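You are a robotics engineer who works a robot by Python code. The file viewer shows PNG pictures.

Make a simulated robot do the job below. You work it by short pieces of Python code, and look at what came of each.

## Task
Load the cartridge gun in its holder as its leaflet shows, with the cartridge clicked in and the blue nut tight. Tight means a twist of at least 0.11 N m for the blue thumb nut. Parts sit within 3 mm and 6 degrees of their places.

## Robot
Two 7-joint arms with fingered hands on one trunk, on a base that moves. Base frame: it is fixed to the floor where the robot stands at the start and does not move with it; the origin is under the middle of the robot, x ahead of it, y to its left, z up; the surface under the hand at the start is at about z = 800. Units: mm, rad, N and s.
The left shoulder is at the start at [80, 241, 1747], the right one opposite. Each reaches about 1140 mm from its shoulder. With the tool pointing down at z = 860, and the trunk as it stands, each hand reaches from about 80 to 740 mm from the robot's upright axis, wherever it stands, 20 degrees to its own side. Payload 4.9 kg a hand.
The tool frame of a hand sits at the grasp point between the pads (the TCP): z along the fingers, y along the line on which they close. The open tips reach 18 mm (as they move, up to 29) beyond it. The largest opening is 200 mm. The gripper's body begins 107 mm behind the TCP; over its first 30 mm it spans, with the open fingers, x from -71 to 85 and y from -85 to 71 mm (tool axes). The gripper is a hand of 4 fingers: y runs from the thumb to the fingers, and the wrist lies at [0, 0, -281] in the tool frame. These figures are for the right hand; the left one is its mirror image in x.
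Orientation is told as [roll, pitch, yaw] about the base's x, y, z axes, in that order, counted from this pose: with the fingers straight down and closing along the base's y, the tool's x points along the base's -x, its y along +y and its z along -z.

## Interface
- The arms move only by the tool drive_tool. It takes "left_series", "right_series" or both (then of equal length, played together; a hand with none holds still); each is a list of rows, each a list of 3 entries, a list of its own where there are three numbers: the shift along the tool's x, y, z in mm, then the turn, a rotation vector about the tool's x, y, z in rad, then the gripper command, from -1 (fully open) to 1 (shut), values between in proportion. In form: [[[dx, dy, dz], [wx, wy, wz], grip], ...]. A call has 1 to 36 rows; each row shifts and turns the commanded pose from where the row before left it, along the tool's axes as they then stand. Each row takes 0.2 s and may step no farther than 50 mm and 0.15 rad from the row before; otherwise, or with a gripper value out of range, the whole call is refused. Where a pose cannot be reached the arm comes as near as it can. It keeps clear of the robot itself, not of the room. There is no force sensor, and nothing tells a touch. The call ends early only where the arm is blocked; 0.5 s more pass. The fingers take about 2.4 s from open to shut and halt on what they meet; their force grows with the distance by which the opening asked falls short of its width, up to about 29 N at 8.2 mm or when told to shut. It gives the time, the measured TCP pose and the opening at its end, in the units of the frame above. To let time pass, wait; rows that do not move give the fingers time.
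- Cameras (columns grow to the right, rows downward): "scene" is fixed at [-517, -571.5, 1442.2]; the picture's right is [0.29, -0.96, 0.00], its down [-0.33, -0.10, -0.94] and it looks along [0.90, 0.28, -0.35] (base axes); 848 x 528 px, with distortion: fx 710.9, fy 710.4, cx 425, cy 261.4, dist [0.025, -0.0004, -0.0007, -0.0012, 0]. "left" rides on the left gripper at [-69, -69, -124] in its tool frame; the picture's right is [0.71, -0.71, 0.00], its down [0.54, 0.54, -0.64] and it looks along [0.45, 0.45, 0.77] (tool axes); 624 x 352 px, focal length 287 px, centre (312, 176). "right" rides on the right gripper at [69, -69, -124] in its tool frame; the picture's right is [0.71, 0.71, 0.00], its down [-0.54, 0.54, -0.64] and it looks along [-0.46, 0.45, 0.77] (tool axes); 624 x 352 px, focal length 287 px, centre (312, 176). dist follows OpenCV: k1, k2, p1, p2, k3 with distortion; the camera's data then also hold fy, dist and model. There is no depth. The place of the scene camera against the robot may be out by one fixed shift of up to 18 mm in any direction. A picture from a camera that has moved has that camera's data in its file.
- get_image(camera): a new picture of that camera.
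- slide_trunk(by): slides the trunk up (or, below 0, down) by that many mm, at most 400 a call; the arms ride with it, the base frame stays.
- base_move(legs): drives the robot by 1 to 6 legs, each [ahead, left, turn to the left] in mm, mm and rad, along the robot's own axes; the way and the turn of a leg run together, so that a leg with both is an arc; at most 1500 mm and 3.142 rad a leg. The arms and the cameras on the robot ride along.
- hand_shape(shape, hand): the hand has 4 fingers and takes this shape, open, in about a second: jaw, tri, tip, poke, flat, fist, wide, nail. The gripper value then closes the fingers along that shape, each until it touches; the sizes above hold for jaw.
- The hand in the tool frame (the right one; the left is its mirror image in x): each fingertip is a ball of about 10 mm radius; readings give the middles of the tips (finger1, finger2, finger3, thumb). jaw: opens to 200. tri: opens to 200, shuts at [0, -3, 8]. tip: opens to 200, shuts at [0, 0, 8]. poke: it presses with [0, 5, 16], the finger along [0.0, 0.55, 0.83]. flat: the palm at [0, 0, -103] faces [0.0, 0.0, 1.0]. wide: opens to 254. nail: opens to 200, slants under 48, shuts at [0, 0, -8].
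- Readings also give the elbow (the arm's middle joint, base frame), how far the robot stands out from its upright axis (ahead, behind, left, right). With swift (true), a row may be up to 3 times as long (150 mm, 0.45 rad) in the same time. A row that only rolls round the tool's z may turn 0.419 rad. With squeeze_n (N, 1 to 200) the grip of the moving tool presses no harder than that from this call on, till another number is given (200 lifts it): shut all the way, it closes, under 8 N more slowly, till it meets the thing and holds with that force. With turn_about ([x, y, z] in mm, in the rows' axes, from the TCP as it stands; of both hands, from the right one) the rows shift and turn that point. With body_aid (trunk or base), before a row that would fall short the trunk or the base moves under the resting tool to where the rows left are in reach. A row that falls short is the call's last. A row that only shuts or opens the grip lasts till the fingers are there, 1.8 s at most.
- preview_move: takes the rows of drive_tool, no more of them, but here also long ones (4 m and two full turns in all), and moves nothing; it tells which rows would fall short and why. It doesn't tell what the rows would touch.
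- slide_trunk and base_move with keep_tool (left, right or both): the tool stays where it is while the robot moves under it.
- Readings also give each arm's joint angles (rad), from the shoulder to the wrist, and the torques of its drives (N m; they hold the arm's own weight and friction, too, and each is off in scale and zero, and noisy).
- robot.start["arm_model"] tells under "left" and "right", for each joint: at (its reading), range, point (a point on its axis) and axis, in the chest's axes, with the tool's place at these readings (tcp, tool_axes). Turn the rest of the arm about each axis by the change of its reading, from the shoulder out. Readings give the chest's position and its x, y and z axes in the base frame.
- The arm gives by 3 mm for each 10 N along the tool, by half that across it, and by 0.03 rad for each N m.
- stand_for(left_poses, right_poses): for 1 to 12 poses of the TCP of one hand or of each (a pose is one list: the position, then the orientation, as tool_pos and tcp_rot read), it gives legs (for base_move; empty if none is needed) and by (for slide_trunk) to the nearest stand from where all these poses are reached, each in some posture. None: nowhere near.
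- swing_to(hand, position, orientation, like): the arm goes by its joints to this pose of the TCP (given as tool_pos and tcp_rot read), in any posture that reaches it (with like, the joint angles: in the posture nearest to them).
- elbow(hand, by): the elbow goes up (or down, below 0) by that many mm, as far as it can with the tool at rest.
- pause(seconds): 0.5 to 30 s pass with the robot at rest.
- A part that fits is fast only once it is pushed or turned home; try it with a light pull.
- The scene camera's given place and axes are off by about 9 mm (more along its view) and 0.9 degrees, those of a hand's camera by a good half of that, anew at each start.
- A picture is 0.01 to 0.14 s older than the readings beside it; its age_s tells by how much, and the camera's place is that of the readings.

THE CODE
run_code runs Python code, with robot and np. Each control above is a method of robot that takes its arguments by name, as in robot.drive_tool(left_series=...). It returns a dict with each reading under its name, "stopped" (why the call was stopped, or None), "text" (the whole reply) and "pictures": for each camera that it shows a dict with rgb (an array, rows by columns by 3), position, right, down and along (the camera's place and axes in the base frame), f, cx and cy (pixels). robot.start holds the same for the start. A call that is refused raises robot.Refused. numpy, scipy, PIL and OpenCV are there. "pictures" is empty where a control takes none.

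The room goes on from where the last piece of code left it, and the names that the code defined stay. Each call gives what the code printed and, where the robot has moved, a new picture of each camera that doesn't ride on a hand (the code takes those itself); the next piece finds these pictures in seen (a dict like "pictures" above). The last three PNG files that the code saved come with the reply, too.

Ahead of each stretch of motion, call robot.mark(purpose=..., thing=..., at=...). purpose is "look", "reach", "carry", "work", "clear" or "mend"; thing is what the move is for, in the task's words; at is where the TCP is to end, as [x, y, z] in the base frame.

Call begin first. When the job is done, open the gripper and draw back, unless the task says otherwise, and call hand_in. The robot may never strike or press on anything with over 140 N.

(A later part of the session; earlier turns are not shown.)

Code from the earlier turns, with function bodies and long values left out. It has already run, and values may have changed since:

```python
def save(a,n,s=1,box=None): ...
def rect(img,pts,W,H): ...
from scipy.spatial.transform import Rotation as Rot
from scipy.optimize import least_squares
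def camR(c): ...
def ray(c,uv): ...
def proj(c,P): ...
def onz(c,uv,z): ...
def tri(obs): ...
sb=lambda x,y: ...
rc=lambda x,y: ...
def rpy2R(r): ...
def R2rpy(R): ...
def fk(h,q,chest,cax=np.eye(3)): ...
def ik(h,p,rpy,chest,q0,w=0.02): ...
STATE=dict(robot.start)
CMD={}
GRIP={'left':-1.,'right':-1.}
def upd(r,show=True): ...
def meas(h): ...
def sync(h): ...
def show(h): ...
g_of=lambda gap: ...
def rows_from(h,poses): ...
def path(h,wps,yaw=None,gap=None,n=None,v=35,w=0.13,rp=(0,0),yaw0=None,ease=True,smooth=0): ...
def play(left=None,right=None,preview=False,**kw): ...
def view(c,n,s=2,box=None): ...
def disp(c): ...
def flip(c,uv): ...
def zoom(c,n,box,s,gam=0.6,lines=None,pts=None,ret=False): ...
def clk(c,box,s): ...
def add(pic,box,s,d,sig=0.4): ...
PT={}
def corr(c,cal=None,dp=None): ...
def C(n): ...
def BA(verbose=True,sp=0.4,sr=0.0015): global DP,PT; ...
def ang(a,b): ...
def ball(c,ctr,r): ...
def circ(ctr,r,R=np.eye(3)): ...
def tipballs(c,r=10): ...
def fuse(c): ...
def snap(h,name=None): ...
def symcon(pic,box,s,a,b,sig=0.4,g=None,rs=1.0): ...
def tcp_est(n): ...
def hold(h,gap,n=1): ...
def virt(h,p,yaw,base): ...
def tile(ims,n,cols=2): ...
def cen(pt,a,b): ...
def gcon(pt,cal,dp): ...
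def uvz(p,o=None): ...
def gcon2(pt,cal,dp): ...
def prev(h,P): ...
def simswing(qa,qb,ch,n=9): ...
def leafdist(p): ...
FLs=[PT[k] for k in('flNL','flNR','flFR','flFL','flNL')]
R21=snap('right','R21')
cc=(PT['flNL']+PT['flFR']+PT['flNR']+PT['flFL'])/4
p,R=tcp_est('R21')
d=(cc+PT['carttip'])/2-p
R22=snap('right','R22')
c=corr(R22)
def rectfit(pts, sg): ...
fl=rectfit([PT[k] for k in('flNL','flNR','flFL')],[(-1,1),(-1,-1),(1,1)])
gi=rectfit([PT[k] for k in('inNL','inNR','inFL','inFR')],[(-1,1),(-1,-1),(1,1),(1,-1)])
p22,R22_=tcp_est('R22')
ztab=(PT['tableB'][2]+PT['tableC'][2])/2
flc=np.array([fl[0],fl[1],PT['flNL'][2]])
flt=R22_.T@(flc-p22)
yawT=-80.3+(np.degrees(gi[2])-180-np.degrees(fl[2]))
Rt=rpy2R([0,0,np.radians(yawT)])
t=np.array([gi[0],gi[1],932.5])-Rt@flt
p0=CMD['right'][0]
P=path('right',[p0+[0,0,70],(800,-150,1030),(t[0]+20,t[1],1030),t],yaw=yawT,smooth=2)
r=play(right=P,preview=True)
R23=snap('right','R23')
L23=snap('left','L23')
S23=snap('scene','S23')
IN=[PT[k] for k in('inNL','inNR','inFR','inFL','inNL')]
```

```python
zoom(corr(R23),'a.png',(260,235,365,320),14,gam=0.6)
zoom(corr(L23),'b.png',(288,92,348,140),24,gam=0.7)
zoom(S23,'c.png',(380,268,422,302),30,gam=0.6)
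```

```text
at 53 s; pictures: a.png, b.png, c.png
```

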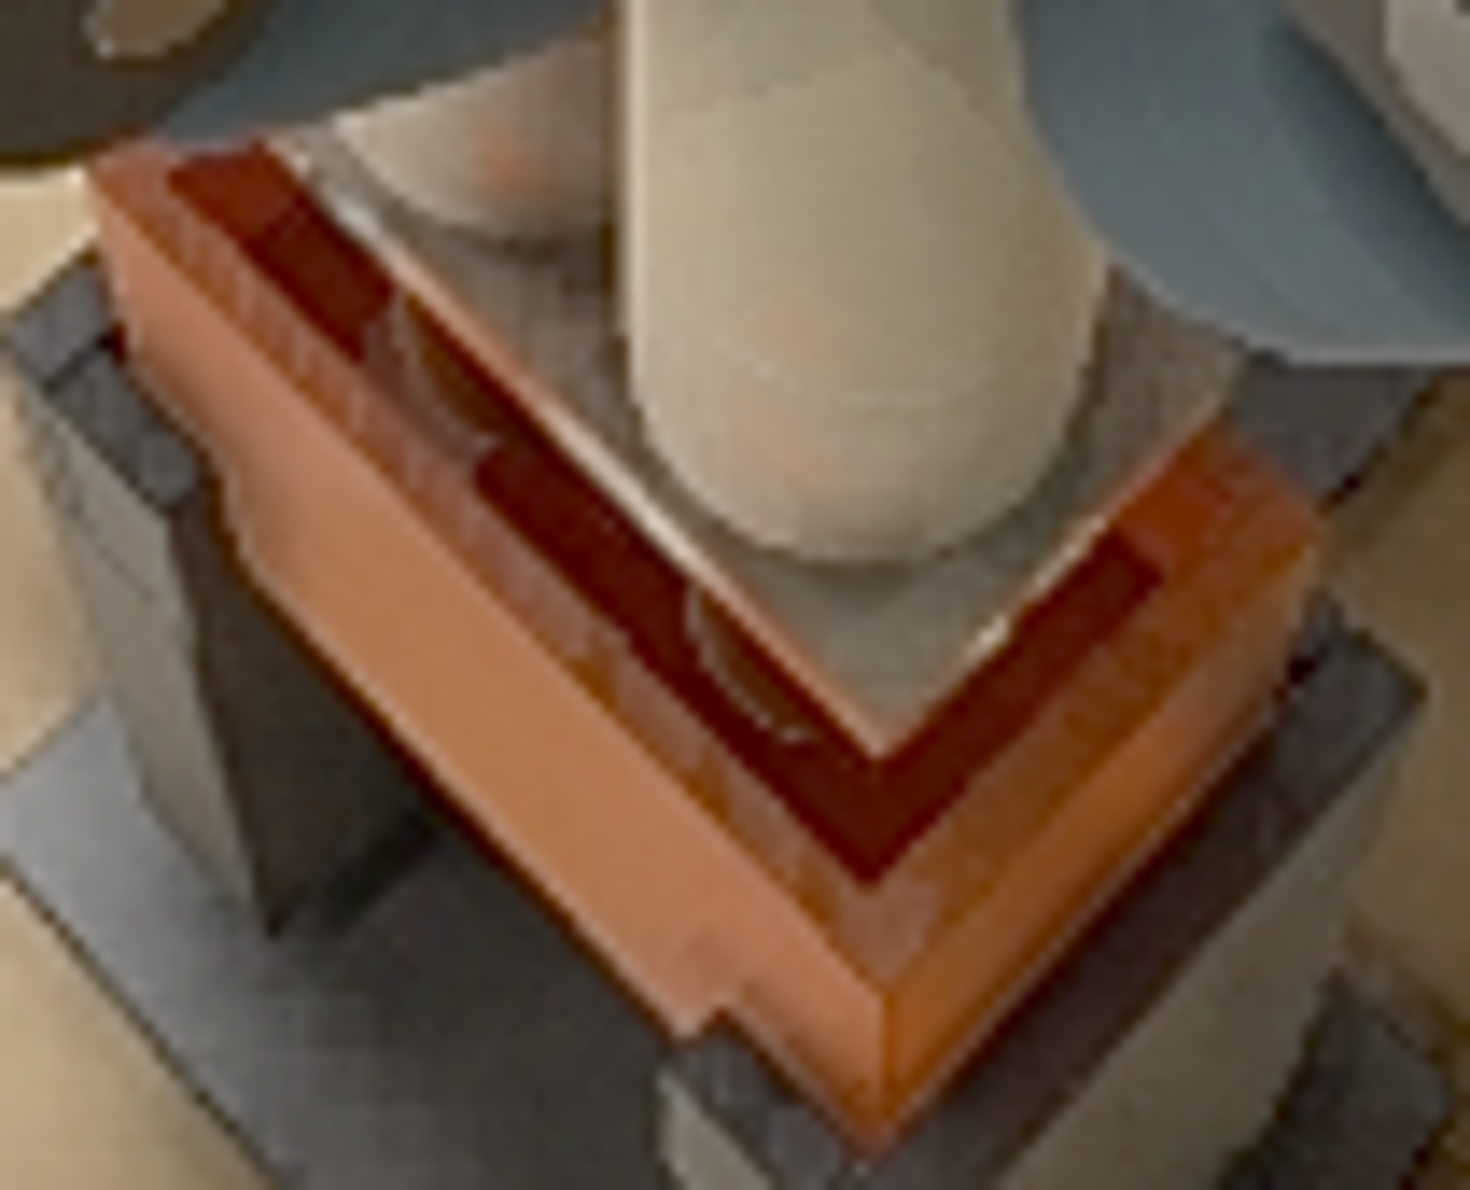

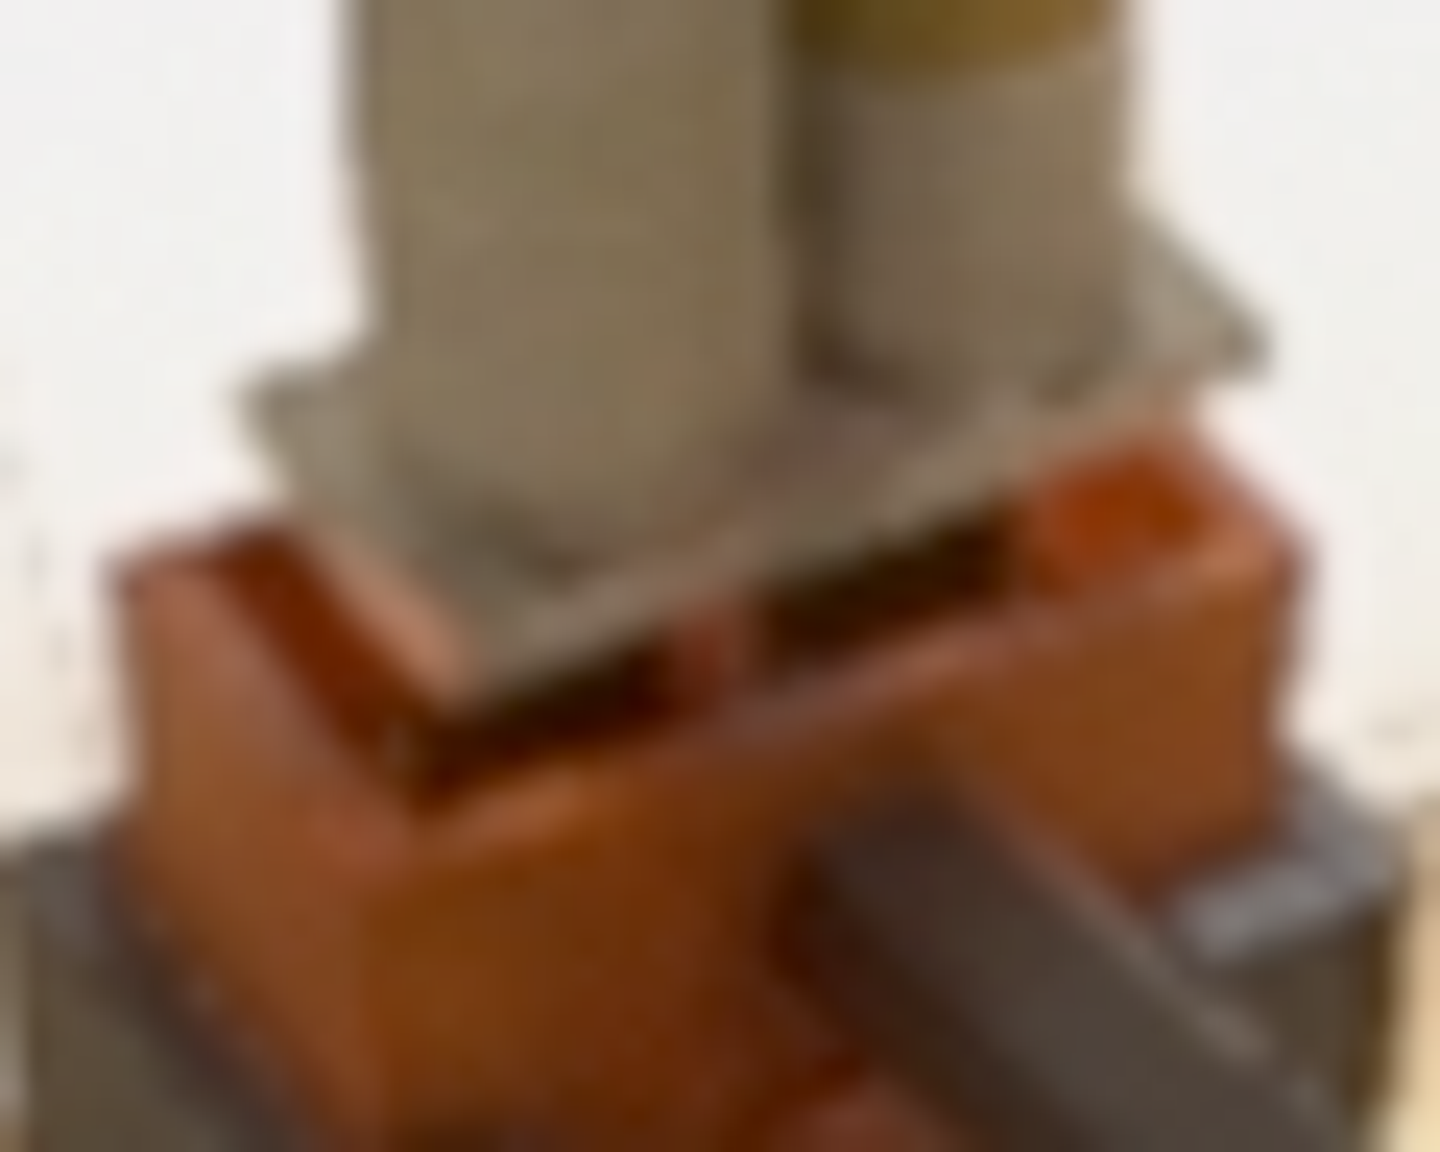

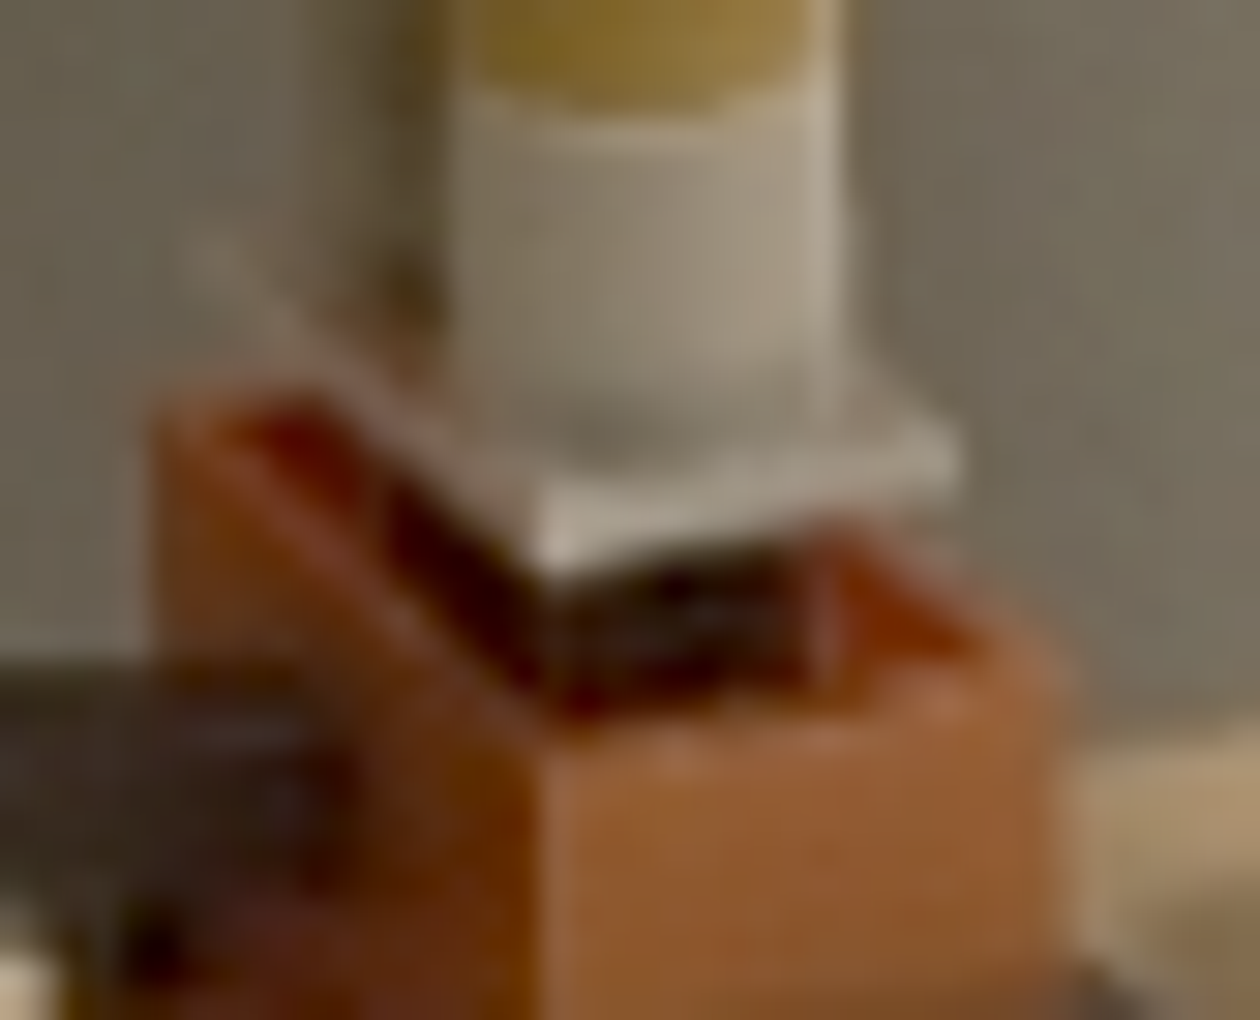

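```python
add('R23',(260,235),14,dict(inFR=(872,890),inNR=(165,178),gunFR=(890,992),gunFL=(1328,525),gunNR=(78,165)),0.35)
BA(verbose=['in'],sp=0.8,sr=0.002)
gi=rectfit([PT[k] for k in('inNL','inNR','inFL','inFR')],[(-1,1),(-1,-1),(1,1),(1,-1)]);GC=np.array([gi[0],gi[1],PT['inNL'][2]]);print(gi,GC)
U=np.array([np.cos(gi[2]),np.sin(gi[2]),0]);V=np.array([-U[1],U[0],0]);gs=GC
def px(c,box,s,xy):return flip(c,(box[0]+xy[0]/s,box[1]+xy[1]/s))
def align(c,box,s,d):
    e=np.array([px(c,box,s,xy)-proj(c,PT[k])[0] for k,xy in d.items()]);m=e.mean(0);o=dict(c);o['cx']=c['cx']+m[0];o['cy']=c['cy']+m[1];print('align',m,(e-m).ravel());return o
SG=dict(FR=(1,-1),FL=(1,1),NL=(-1,1),NR=(-1,-1))
def flc_(x,k):
    a=gi[2]+x[3];u=np.array([np.cos(a),np.sin(a),0]);v=np.array([-u[1],u[0],0]);s=SG[k[:2]]
    return GC+x[0]*U+x[1]*V+[0,0,x[2]+(x[6] if k[2]=='t' else 0)]+s[0]*x[4]/2*u+s[1]*x[5]/2*v
def flfit(views,zprior):
    def f(x):
        r=[]
        for c,box,s,pts_,edges,sig in views:
            for k,xy in pts_.items():r+=list((proj(c,flc_(x,k))[0]-px(c,box,s,xy))/sig)
            for a,b,xy in edges:
                A,B=proj(c,[flc_(x,a),flc_(x,b)]);d=(B-A)/np.linalg.norm(B-A);e=px(c,box,s,xy)-A;r.append((d[0]*e[1]-d[1]*e[0])/sig)
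        return np.r_[r,(x[4]-56.2)/.4,(x[5]-27.6)/.3,(x[6]-3)/.5,(x[2]-zprior)/1.0]
    s=least_squares(f,[0,0,zprior,0,56,27.5,3]);sd=np.sqrt(np.diag(np.linalg.inv(s.jac.T@s.jac)));x=s.x
    print('u,v,z',x[:3],'yaw deg',np.degrees(x[3]).round(2),'size',x[4:],'sd',sd[:3],np.degrees(sd[3]).round(2),'res',s.fun.round(1));return x
cR=C('R23');cL=align(corr(L23),(288,92),24,dict(gunFR=(100,565),gunNL=(1315,545),gunFL=(392,865),inFL=(422,812)))
cS=align(corr(S23),(380,268),30,dict(gunFL=(148,405),gunNL=(548,765),gunNR=(1075,668)))
vR=(cR,(260,235),14,dict(FRb=(880,763),FRt=(885,718)),[('FRb','NRb',(265,150)),('FRb','NRb',(560,450)),('FRb','FLb',(1110,530)),('FRb','FLb',(1245,375))],0.35)
vL=(cL,(288,92),24,dict(FRt=(228,385),FLb=(455,712),NLb=(1270,375),NLt=(1275,325)),[],0.35)
vS=(cS,(380,268),30,dict(NLb=(548,590),NLt=(540,505),NRt=(962,430),NRb=(960,505)),[],0.35)
x=flfit([vR],11.8);x=flfit([vR,vL,vS],11.8)
p,R=tcp_est('R23');print('tcp',uvz(p),R2rpy(R),'pred flange top',uvz(p+R@flt))
def flines(x):return [[flc_(x,k+z) for k in('FR','FL','NL','NR','FR')] for z in'tb']
zoom(cR,'a.png',(260,235,365,320),14,gam=0.6,lines=flines(x)+[IN]);zoom(cL,'b.png',(288,92,348,140),20,gam=0.7,lines=flines(x)+[IN])
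```

```text
cost 110.11533156729143 730
left [-4.29  1.05  8.46] [-0.07  0.29  0.52] sd [0.29 0.99 1.09] [0.11 0.09 0.08]
right [-1.49  2.72 -3.98] [ 0.08  0.38 -0.15] sd [0.35 0.98 1.05] [0.09 0.09 0.1 ]
scene [ 5.05 -2.    9.5 ] [-0.26 -0.06  0.64] sd [3.06 3.6  3.37] [0.14 0.13 0.16]
inFL [ 685.24 -127.8   917.73] sd [0.4  0.29 1.38]
inFR [ 704.53 -149.38  917.75] sd [0.42 0.31 1.38]
inNL [ 642.7  -165.95  917.78] sd [0.38 0.28 1.38]
inNR [ 661.98 -187.67  917.81] sd [0.38 0.29 1.38]
  resid L7 gunNL [0.11 0.92]
[ 673.61 -157.7     0.73   57.19   29.  ] [ 673.61 -157.7   917.78]
align [0.36 0.66] [ 0.31 -0.8   0.37 -0.46 -0.47  0.79 -0.2   0.47]
align [0.27 0.07] [-0.06 -0.03  0.01  0.01  0.04  0.02]
u,v,z [-1.29  1.5  11.87] yaw deg 0.23 size [56.2  27.6   3.97] sd [0.32 0.34 1.  ] 0.32 res [-0.4  0.9  0.1 -2.7  0.1 -1.3  1.7 -0.1 -0.   0.   1.9  0.1]
u,v,z [-1.31  2.01 10.44] yaw deg 0.35 size [55.85 27.8   4.26] sd [0.16 0.14 0.26] 0.26 res [-1.1  0.8 -0.6 -2.5  0.1 -1.4  1.3 -0.4 -0.3  2.  -0.4  3.1 -0.4 -1.7 -0.4 -0.7  0.6 -0.6  1.2  1.4  0.1  1.2  0.4  0.  -0.9  0.7  2.5 -1.4]
tcp [ 0.93  2.31 91.43] [ 0.  -0.   2.3] pred flange top [ 0.52  1.49 14.75]
at 53 s; pictures: a.png, b.png
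```

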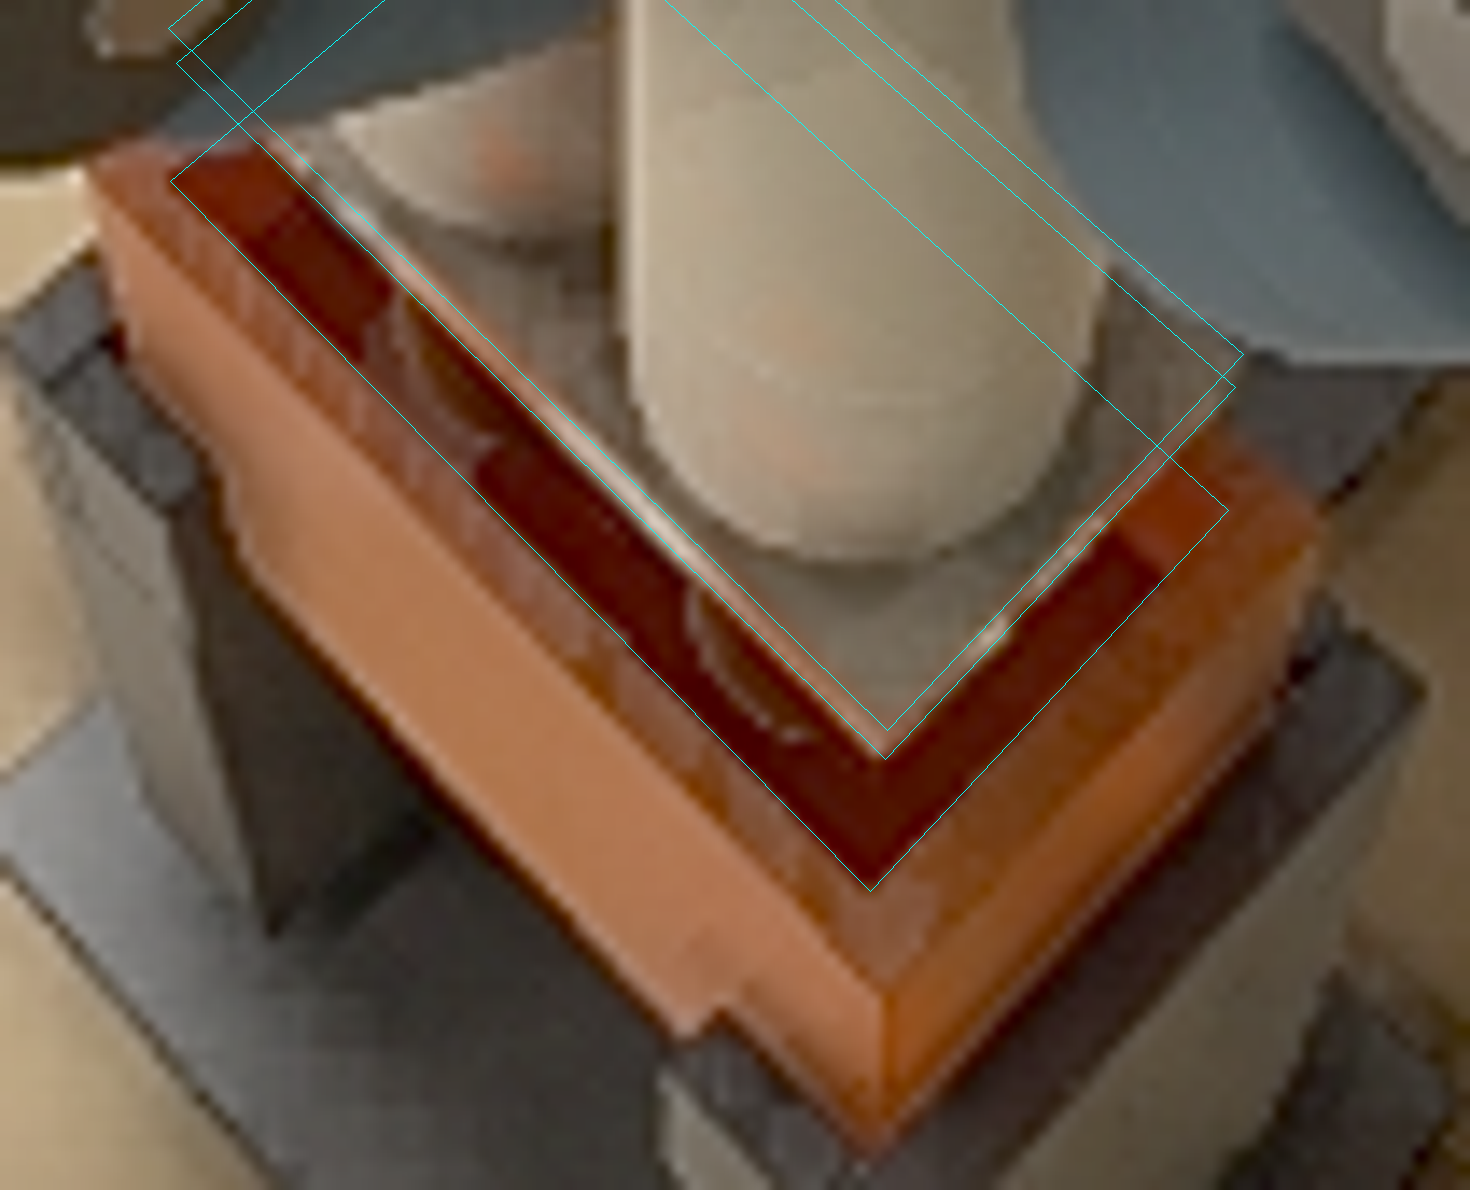

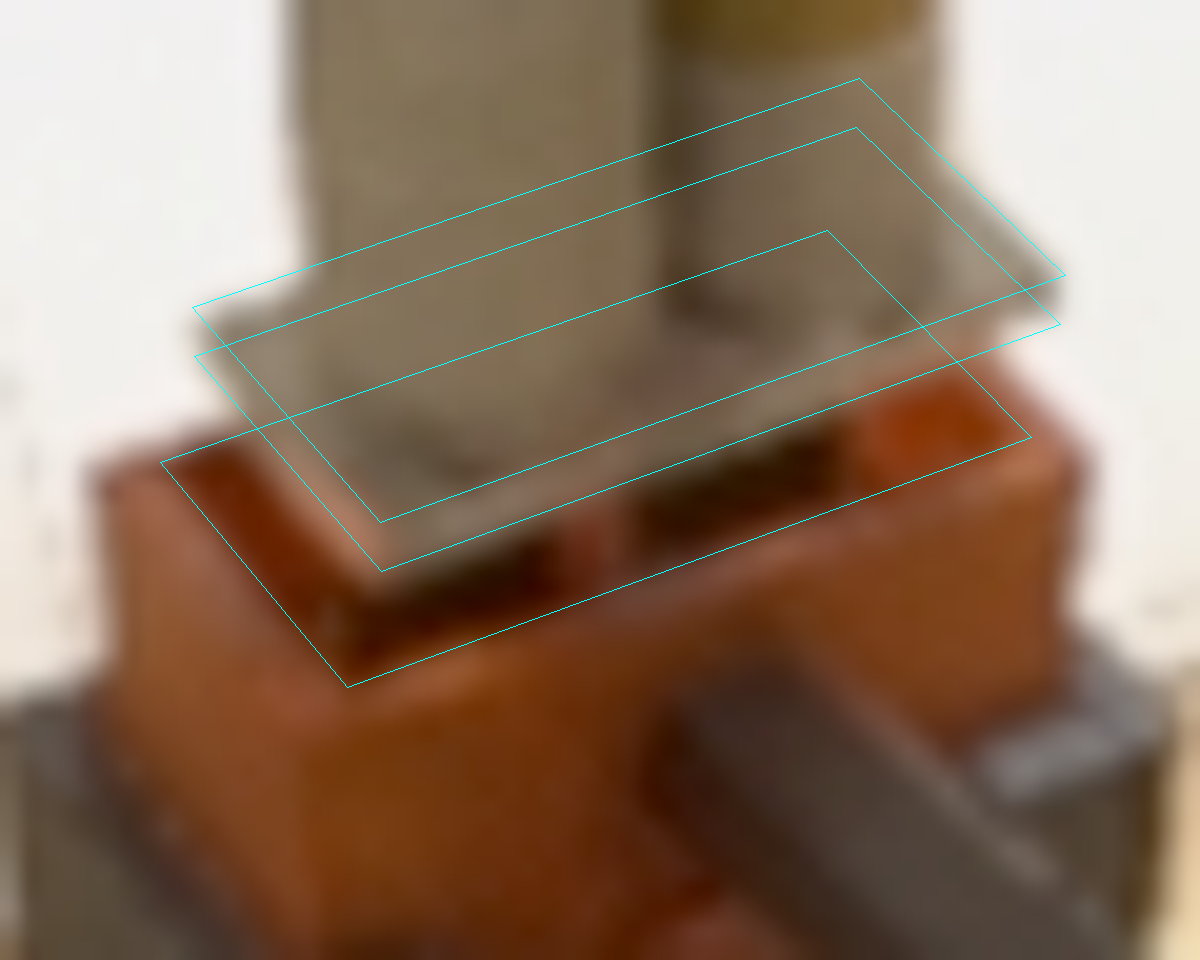

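```python
Z=np.array([0,0,1.]);TIPH=PT['carttip'][2]-796.9
def cartR(x):return Rot.from_rotvec(x[7]*V-x[8]*U).as_matrix()@Rot.from_rotvec([0,0,gi[2]+x[3]]).as_matrix() # x7: top leans to +U, x8: top leans to +V
def flc_(x,k):
    o=GC+x[0]*U+x[1]*V+x[2]*Z
    if k=='tip':return o+cartR(x)@[0,0,TIPH]
    s=SG[k[:2]];return o+cartR(x)@[s[0]*x[4]/2,s[1]*x[5]/2,x[6] if k[2]=='t' else 0]
def flfit(views,zprior,zs=1.0):
    def f(x):
        r=[]
        for c,box,s,pts_,edges,sig in views:
            for k,xy in pts_.items():r+=list((proj(c,flc_(x,k))[0]-px(c,box,s,xy))/sig)
            for a,b,xy in edges:
                A,B=proj(c,[flc_(x,a),flc_(x,b)]);d=(B-A)/np.linalg.norm(B-A);e=px(c,box,s,xy)-A;r.append((d[0]*e[1]-d[1]*e[0])/sig)
        return np.r_[r,(x[4]-56.2)/.4,(x[5]-27.6)/.3,(x[6]-4)/.5,(x[2]-zprior)/zs]
    s=least_squares(f,[0,0,zprior,0,56,27.5,4,0,0]);sd=np.sqrt(np.diag(np.linalg.inv(s.jac.T@s.jac)));x=s.x
    print('u,v,z',x[:3],'yaw,leanU,leanV deg',np.degrees(x[[3,7,8]]),'size',x[4:7],'sd',sd[:3],np.degrees(sd[[3,7,8]]),'\n res',s.fun.round(1));return x
vT=(cR,(240,140),8,dict(tip=(572,120)),[],0.5)
x=flfit([vR,vT],10.8);x=flfit([vR,vL,vS,vT],10.8)
print('tip',uvz(flc_(x,'tip')),'tcp',uvz(p),'tool z',uvz(R[:,2],0*Z))
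```

```text
u,v,z [-1.73  1.85 10.32] yaw,leanU,leanV deg [0.44 1.58 0.25] size [56.14 27.58  4.82] sd [0.31 0.32 0.98] [0.33 0.33 0.3 ] 
 res [-0.2  0.4 -0.2 -2.5 -0.1 -1.1  1.7  0.   0.   0.3 -0.1 -0.1  1.6 -0.5]
u,v,z [-1.53  2.05  9.94] yaw,leanU,leanV deg [0.31 1.39 0.26] size [55.8  27.67  4.73] sd [0.16 0.15 0.25] [0.26 0.17 0.19] 
 res [-0.4  0.2 -0.3 -2.7 -0.4 -1.3  1.3 -0.5 -0.7  0.9 -0.8  1.3 -0.7 -1.4 -0.6  0.4  0.7 -0.7  1.2  0.6 -0.1  0.3  0.3 -0.2 -0.2  0.  -1.   0.2  1.5 -0.9]
tip [  1.12   2.54 118.98] tcp [ 0.93  2.31 91.43] tool z [-0.  0. -1.]
at 53 s; pictures: none, as the robot has not moved
```

```python
def xform(h,pivot,rotvec,shift,n,g=None,base=None):
    p,R=CMD[h] if base is None else base;out=[];g=GRIP[h] if g is None else g
    for i in range(1,n+1):
        u=i/n;dR=Rot.from_rotvec(np.array(rotvec)*u).as_matrix();out.append((pivot+dR@(p-pivot)+np.array(shift)*u,dR@R,g))
    return out
o=GC+x[0]*U+x[1]*V+x[2]*Z
P=xform('right',o,-(x[7]*V-x[8]*U+x[3]*Z),-x[0]*U-x[1]*V-2*Z,2)
P+=xform('right',o,[0,0,0],-(x[2]-2-3)*Z,2,base=P[-1][:2])
play(right=P);R24=snap('right','R24');L24=snap('left','L24');S24=snap('scene','S24')
zoom(corr(R24),'a.png',(260,235,365,320),14,gam=0.6)
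zoom(corr(L24),'b.png',(288,92,348,140),24,gam=0.7)
zoom(S24,'c.png',(380,268,422,302),30,gam=0.6)
```

```text
right t 54.6 pos [672.8, -156.3, 1001.2] rot [-0.023, -0.008, 2.298] gap 35.5 
  tips [[13.9, 0.8, 8.0], [0.5, 31.3, 7.3], [-13.8, 0.3, 8.1], [-0.6, -30.9, 7.0]] 
  q [-1.011, 0.894, 1.553, 1.606, -0.866, -1.604, 1.841] tq [-0.54, 27.06, -11.57, 9.75, 0.21, -0.13, -0.01] elbow [301.1, 32.7, 1297.3] chest [7.6, 1.1, 1576.0]
  cmd [ 674.49 -158.76 1002.26] [-0.0243, -0.0047, 2.2929]
at 55 s; pictures: scene, a.png, b.png, c.png
```

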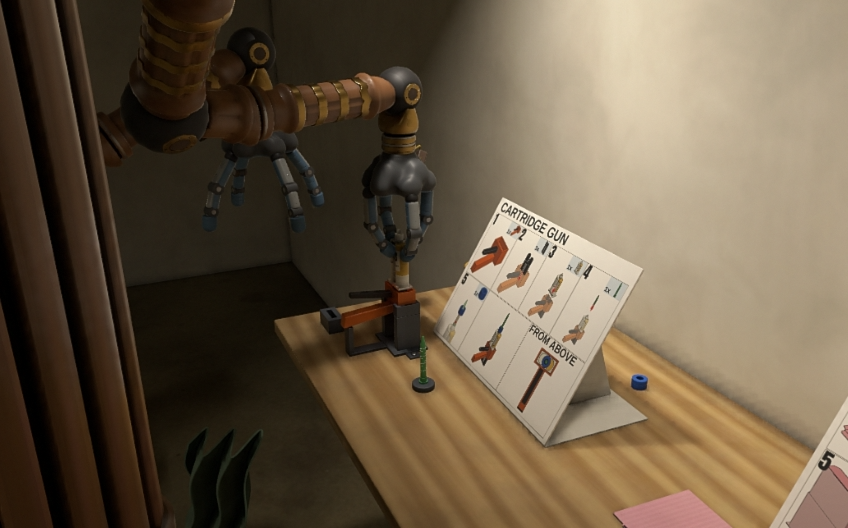

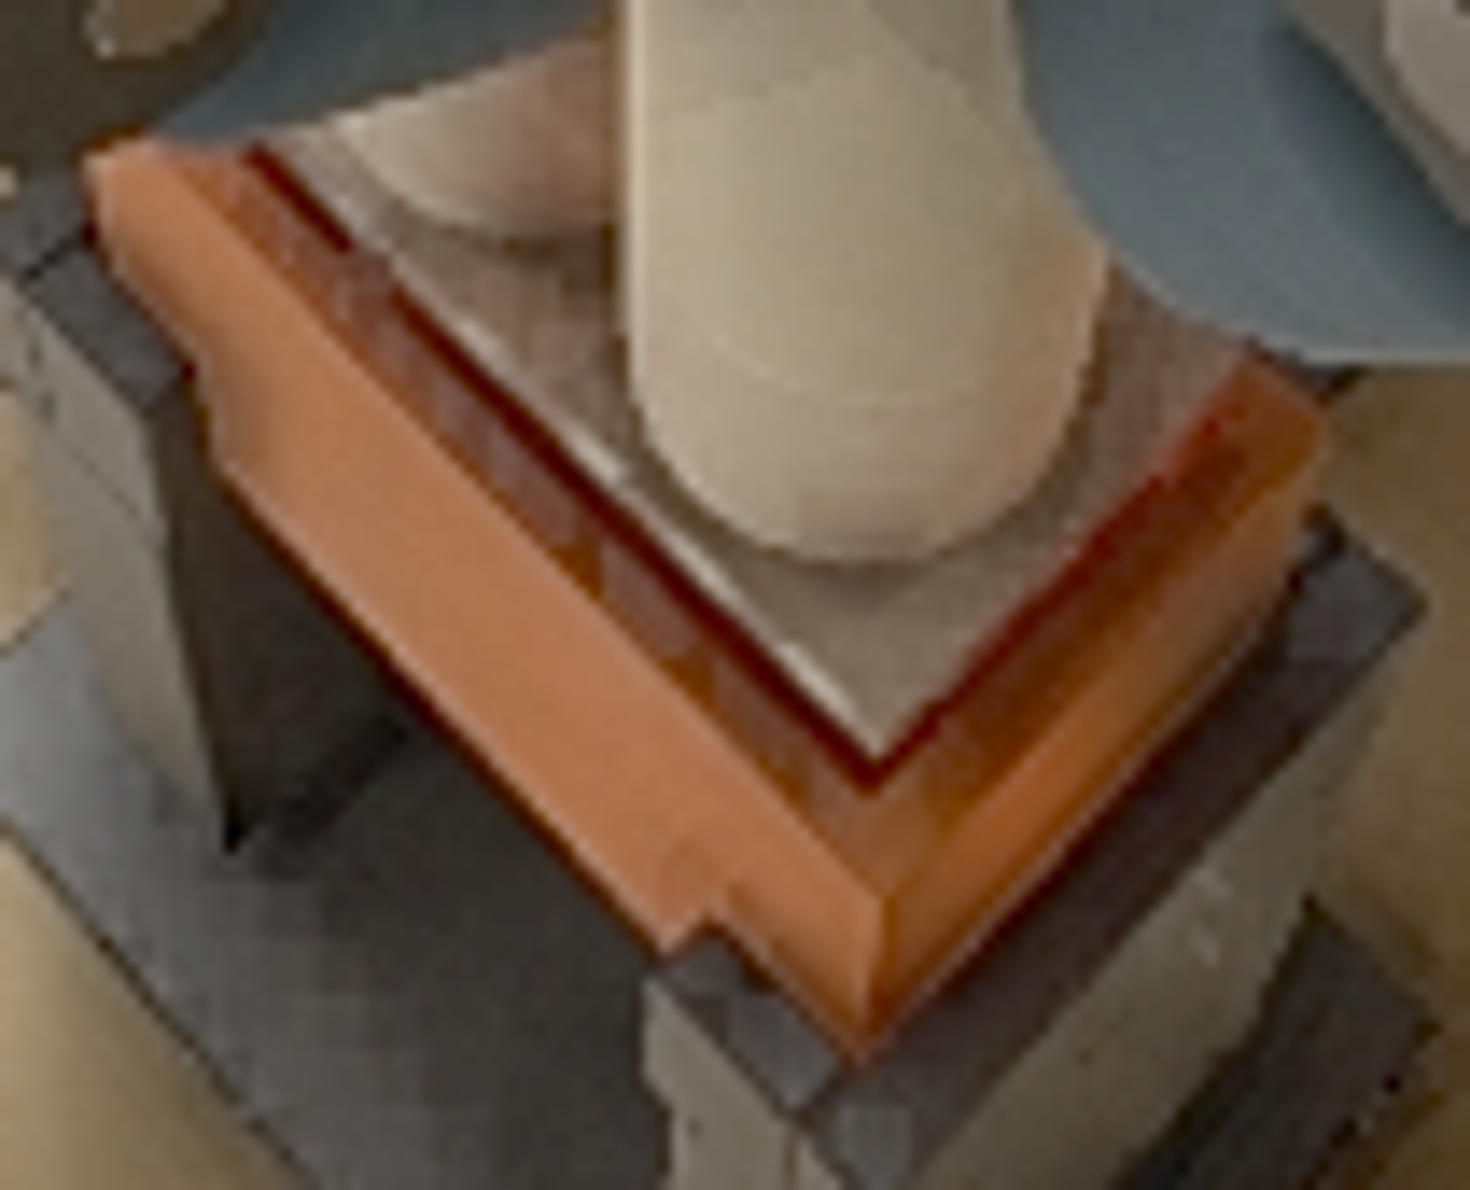

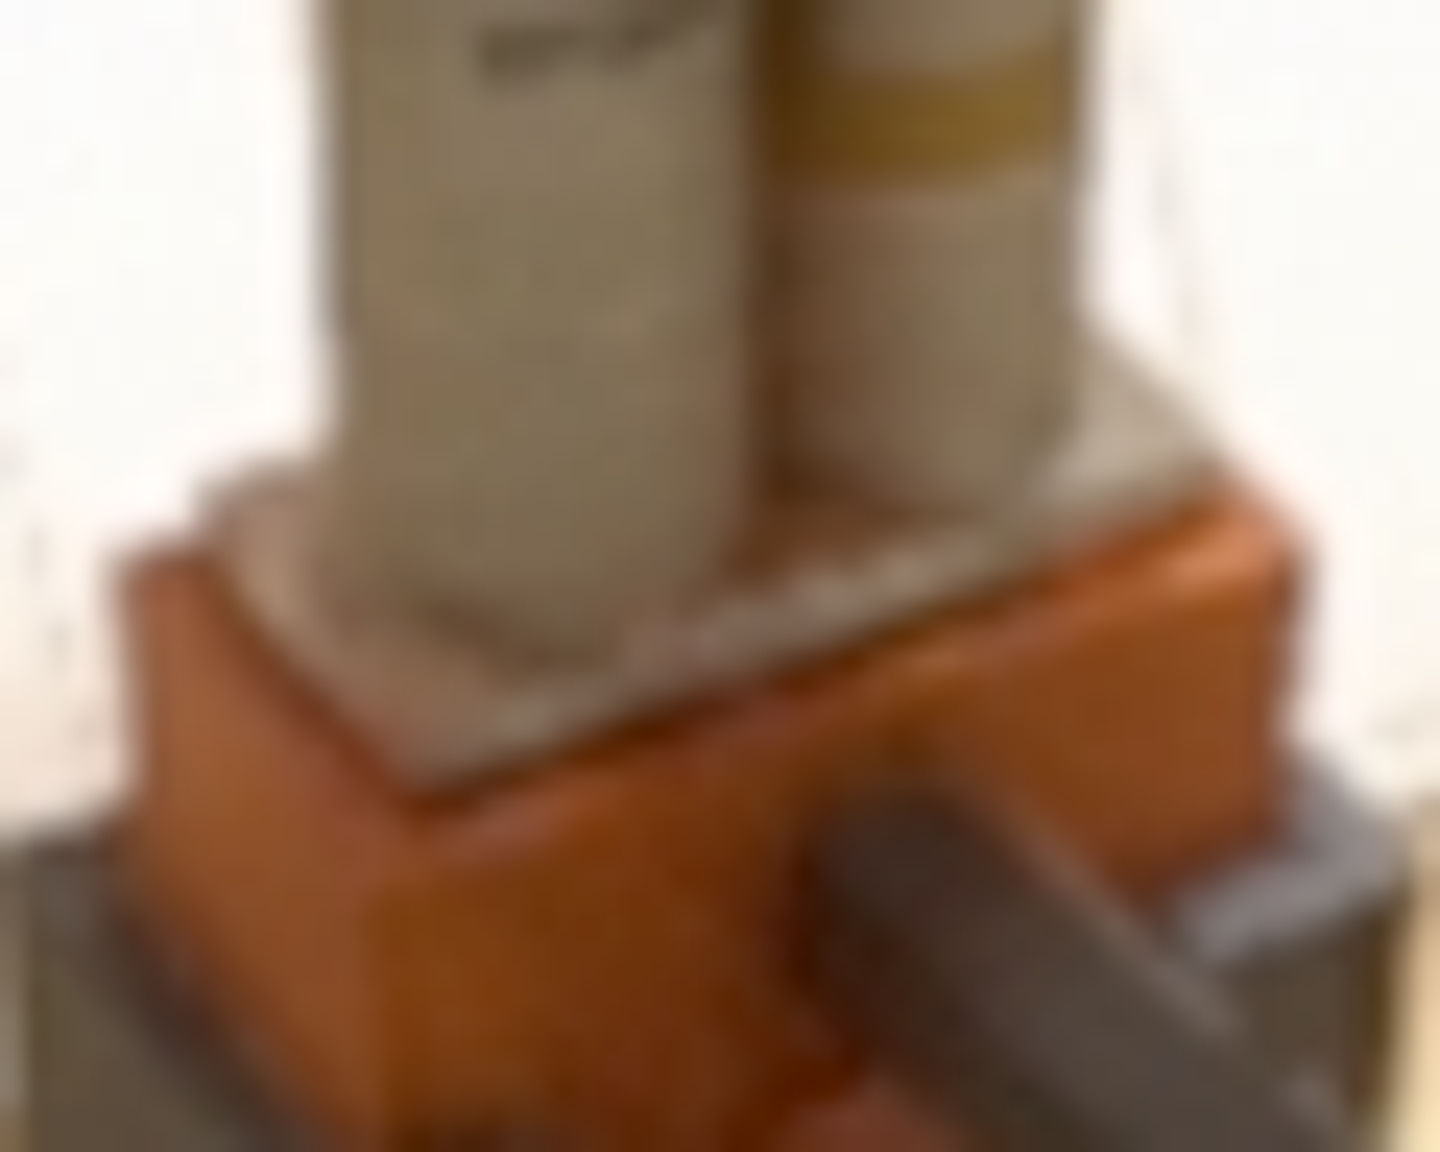

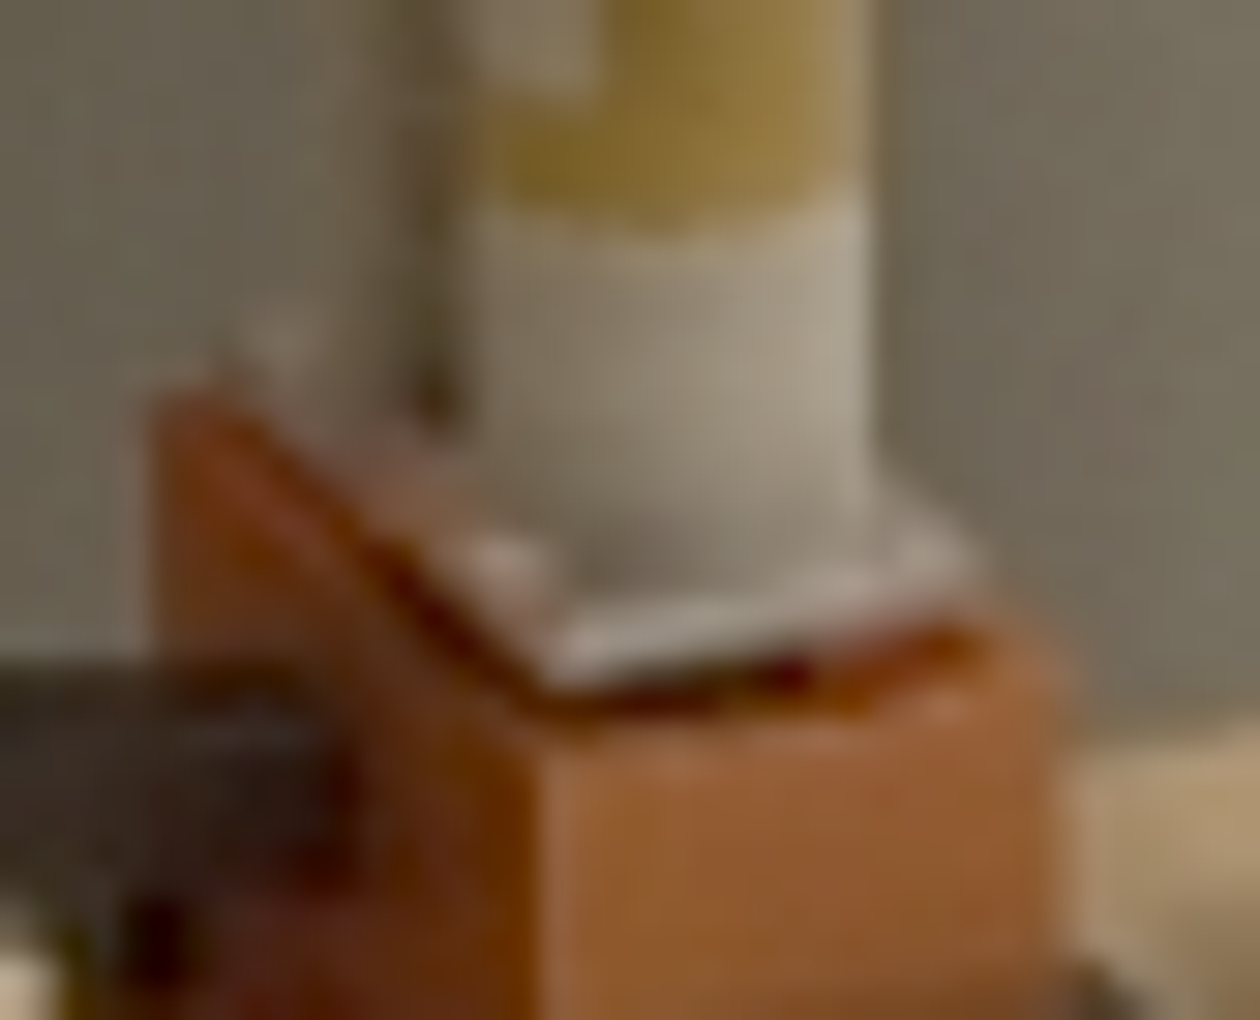

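```python
add('R24',(260,235),14,dict(inFR=(872,802),gunFR=(888,903),gunFL=(1335,432)),0.35)
BA(verbose=False,sp=0.8,sr=0.002)
gi=rectfit([PT[k] for k in('inNL','inNR','inFL','inFR')],[(-1,1),(-1,-1),(1,1),(1,-1)]);GC=np.array([gi[0],gi[1],PT['inNL'][2]]);gs=GC
cR=align(C('R24'),(260,235),14,dict(inFR=(872,802),gunFR=(888,903),gunFL=(1335,432)))
cL=align(corr(L24),(288,92),24,dict(gunFR=(100,565),gunNL=(1315,545),gunFL=(392,865),inFL=(422,812)))
cS=align(corr(S24),(380,268),30,dict(gunFL=(148,405),gunNL=(548,765),gunNR=(1075,668)))
vR=(cR,(260,235),14,dict(FRb=(880,763)),[('FRb','NRb',(265,150)),('FRb','NRb',(560,450)),('FRb','FLb',(1110,530)),('FRb','FLb',(1245,375))],0.35)
vT=(cR,(240,140),8,dict(tip=(572,120)),[],0.5)
vL=(cL,(288,92),24,dict(FRt=(188,490),FLb=(418,800),NLb=(1228,478)),[],0.4)
vS=(cS,(380,268),30,dict(NLb=(560,703),NRt=(985,545)),[],0.4)
x=flfit([vR,vT],2.5);x=flfit([vR,vT,vL,vS],2.5)
IN=[PT[k] for k in('inNL','inNR','inFR','inFL','inNL')]
zoom(cR,'a.png',(260,235,365,320),14,gam=0.6,lines=[flines(x)[1],IN])
```

```text
align [ 0.01 -0.  ] [-0.13 -0.08  0.06  0.08  0.07 -0.01]
align [0.38 0.6 ] [ 0.33 -0.81  0.36 -0.46 -0.48  0.79 -0.22  0.48]
align [0.27 0.07] [-0.06 -0.03  0.01  0.01  0.05  0.02]
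u,v,z [-0.02  0.15  2.5 ] yaw,leanU,leanV deg [ 0.47  0.23 -0.07] size [56.2 27.6  4. ] sd [0.31 0.33 0.99] [0.38 0.33 0.3 ] 
 res [-0.1 -0.5  0.3 -0.6  1.1 -0.6  0.   0.  -0.  -0.   0.  -0. ]
u,v,z [0.02 0.28 2.25] yaw,leanU,leanV deg [ 0.5   0.17 -0.06] size [56.2  27.71  3.94] sd [0.21 0.18 0.32] [0.33 0.2  0.21] 
 res [-0.5 -0.7  0.3 -0.6  0.7 -0.9 -0.2 -0.2 -1.4  1.  -0.7  1.1 -0.3 -1.1  1.5 -0.9 -0.2  0.9 -0.   0.4 -0.1 -0.3]
at 55 s; pictures: a.png
```

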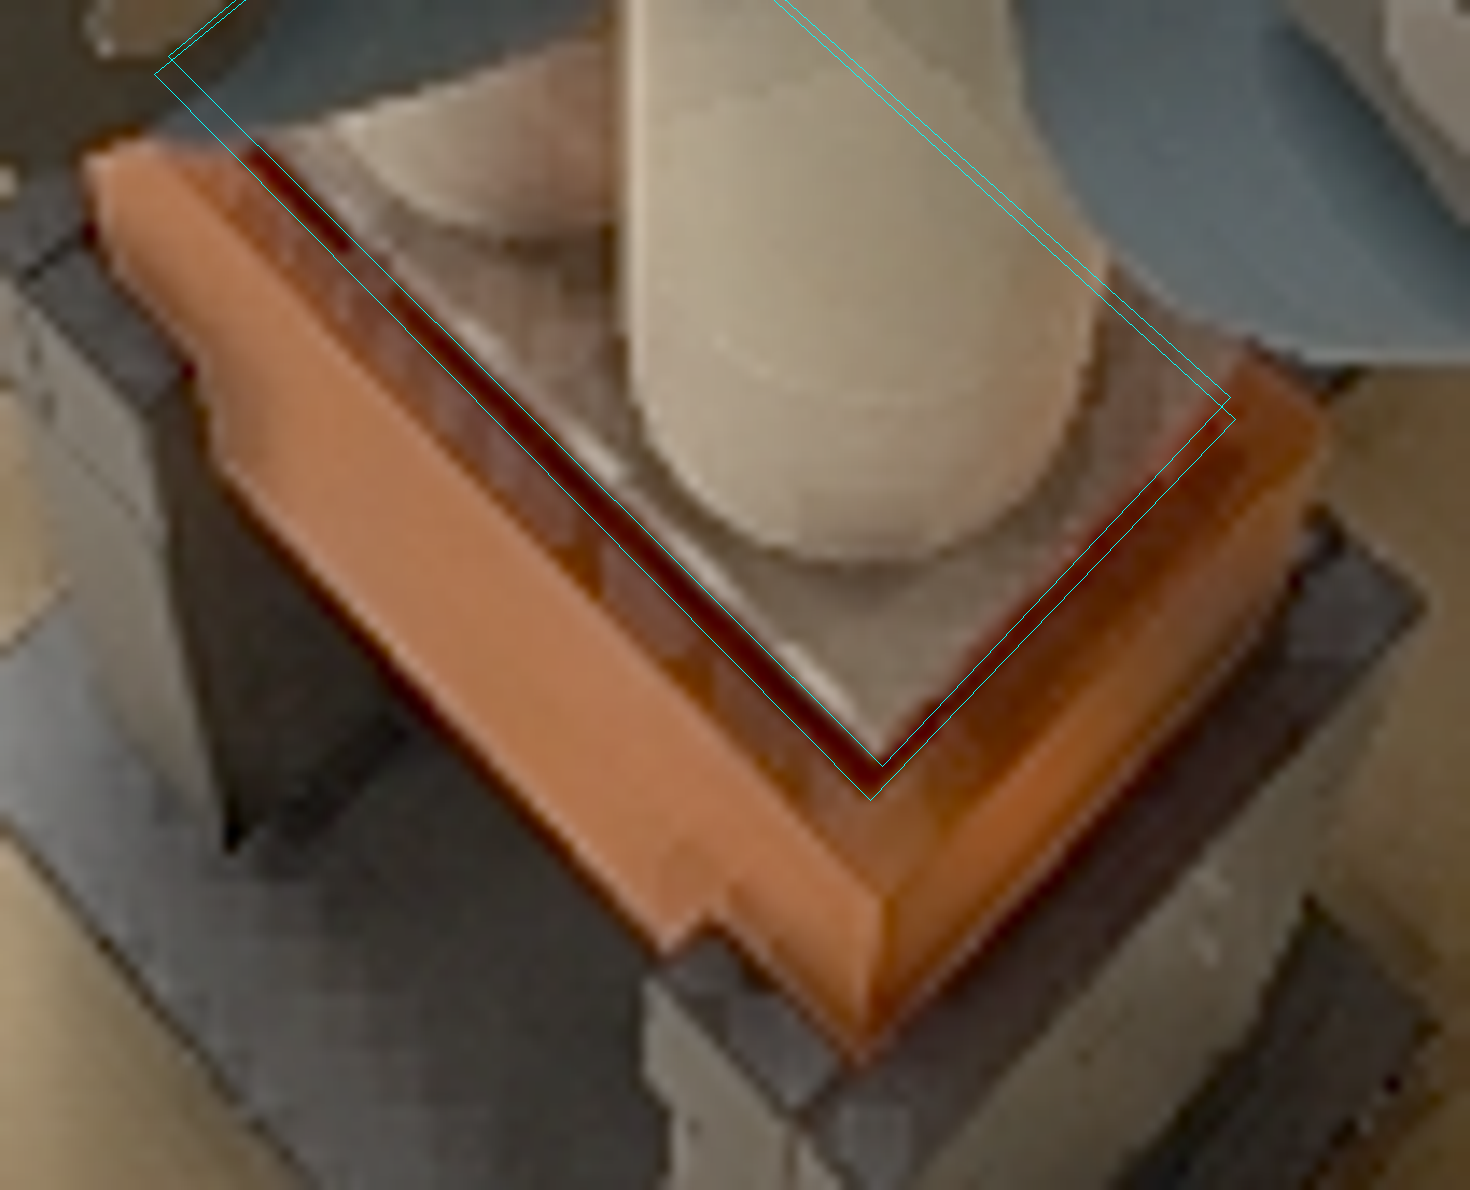

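```python
def wrench(h,tq0,tq=None):
    q=np.array(STATE[h+'_joint angles']);ch=np.array(STATE['chest position']);p,R,_=fk(h,q,ch);J=np.zeros((6,7))
    for i in range(7):
        dq=q.copy();dq[i]+=1e-4;p2,R2,_=fk(h,dq,ch);J[:3,i]=(p2-p)/1e-4/1000;J[3:,i]=Rot.from_matrix(R2@R.T).as_rotvec()/1e-4
    d=np.array(STATE[h+'_joint torques'] if tq is None else tq)-tq0;w=1/np.array([.4,.4,.4,.3,.1,.1,.05])
    return np.linalg.lstsq(J.T*w[:,None],d*w,rcond=None)[0] # what the arm exerts
TQ0=np.array(STATE['right_joint torques'])
o=GC+x[0]*U+x[1]*V+x[2]*Z
P=xform('right',o,-0.7*(x[3]*Z),-0.25*V-0.5*Z,1)
P+=xform('right',o,[0,0,0],-6.5*Z,3,base=P[-1][:2])
play(right=P);print('wrench',wrench('right',TQ0));R25=snap('right','R25');L25=snap('left','L25')
zoom(corr(R25),'a.png',(250,215,375,320),11,gam=0.6)
zoom(corr(L25),'b.png',(288,72,348,140),16,gam=0.7)
```

```text
right t 55.7 pos [674.7, -158.2, 995.1] rot [-0.023, -0.01, 2.29] gap 35.5 
  tips [[13.9, 0.8, 8.0], [0.5, 31.3, 7.3], [-13.8, 0.3, 8.1], [-0.6, -30.9, 7.0]] 
  q [-1.007, 0.89, 1.557, 1.592, -0.862, -1.593, 1.855] tq [-0.23, 26.9, -11.6, 9.99, 0.19, 0.0, -0.03] elbow [298.7, 29.9, 1295.0] chest [7.6, 1.0, 1576.0]
  cmd [ 674.65 -158.95  995.26] [-0.0243, -0.0047, 2.2867]
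wrench [ 0.03 -0.55  0.06  0.06 -0.09  0.02]
at 56 s; pictures: scene, a.png, b.png
```

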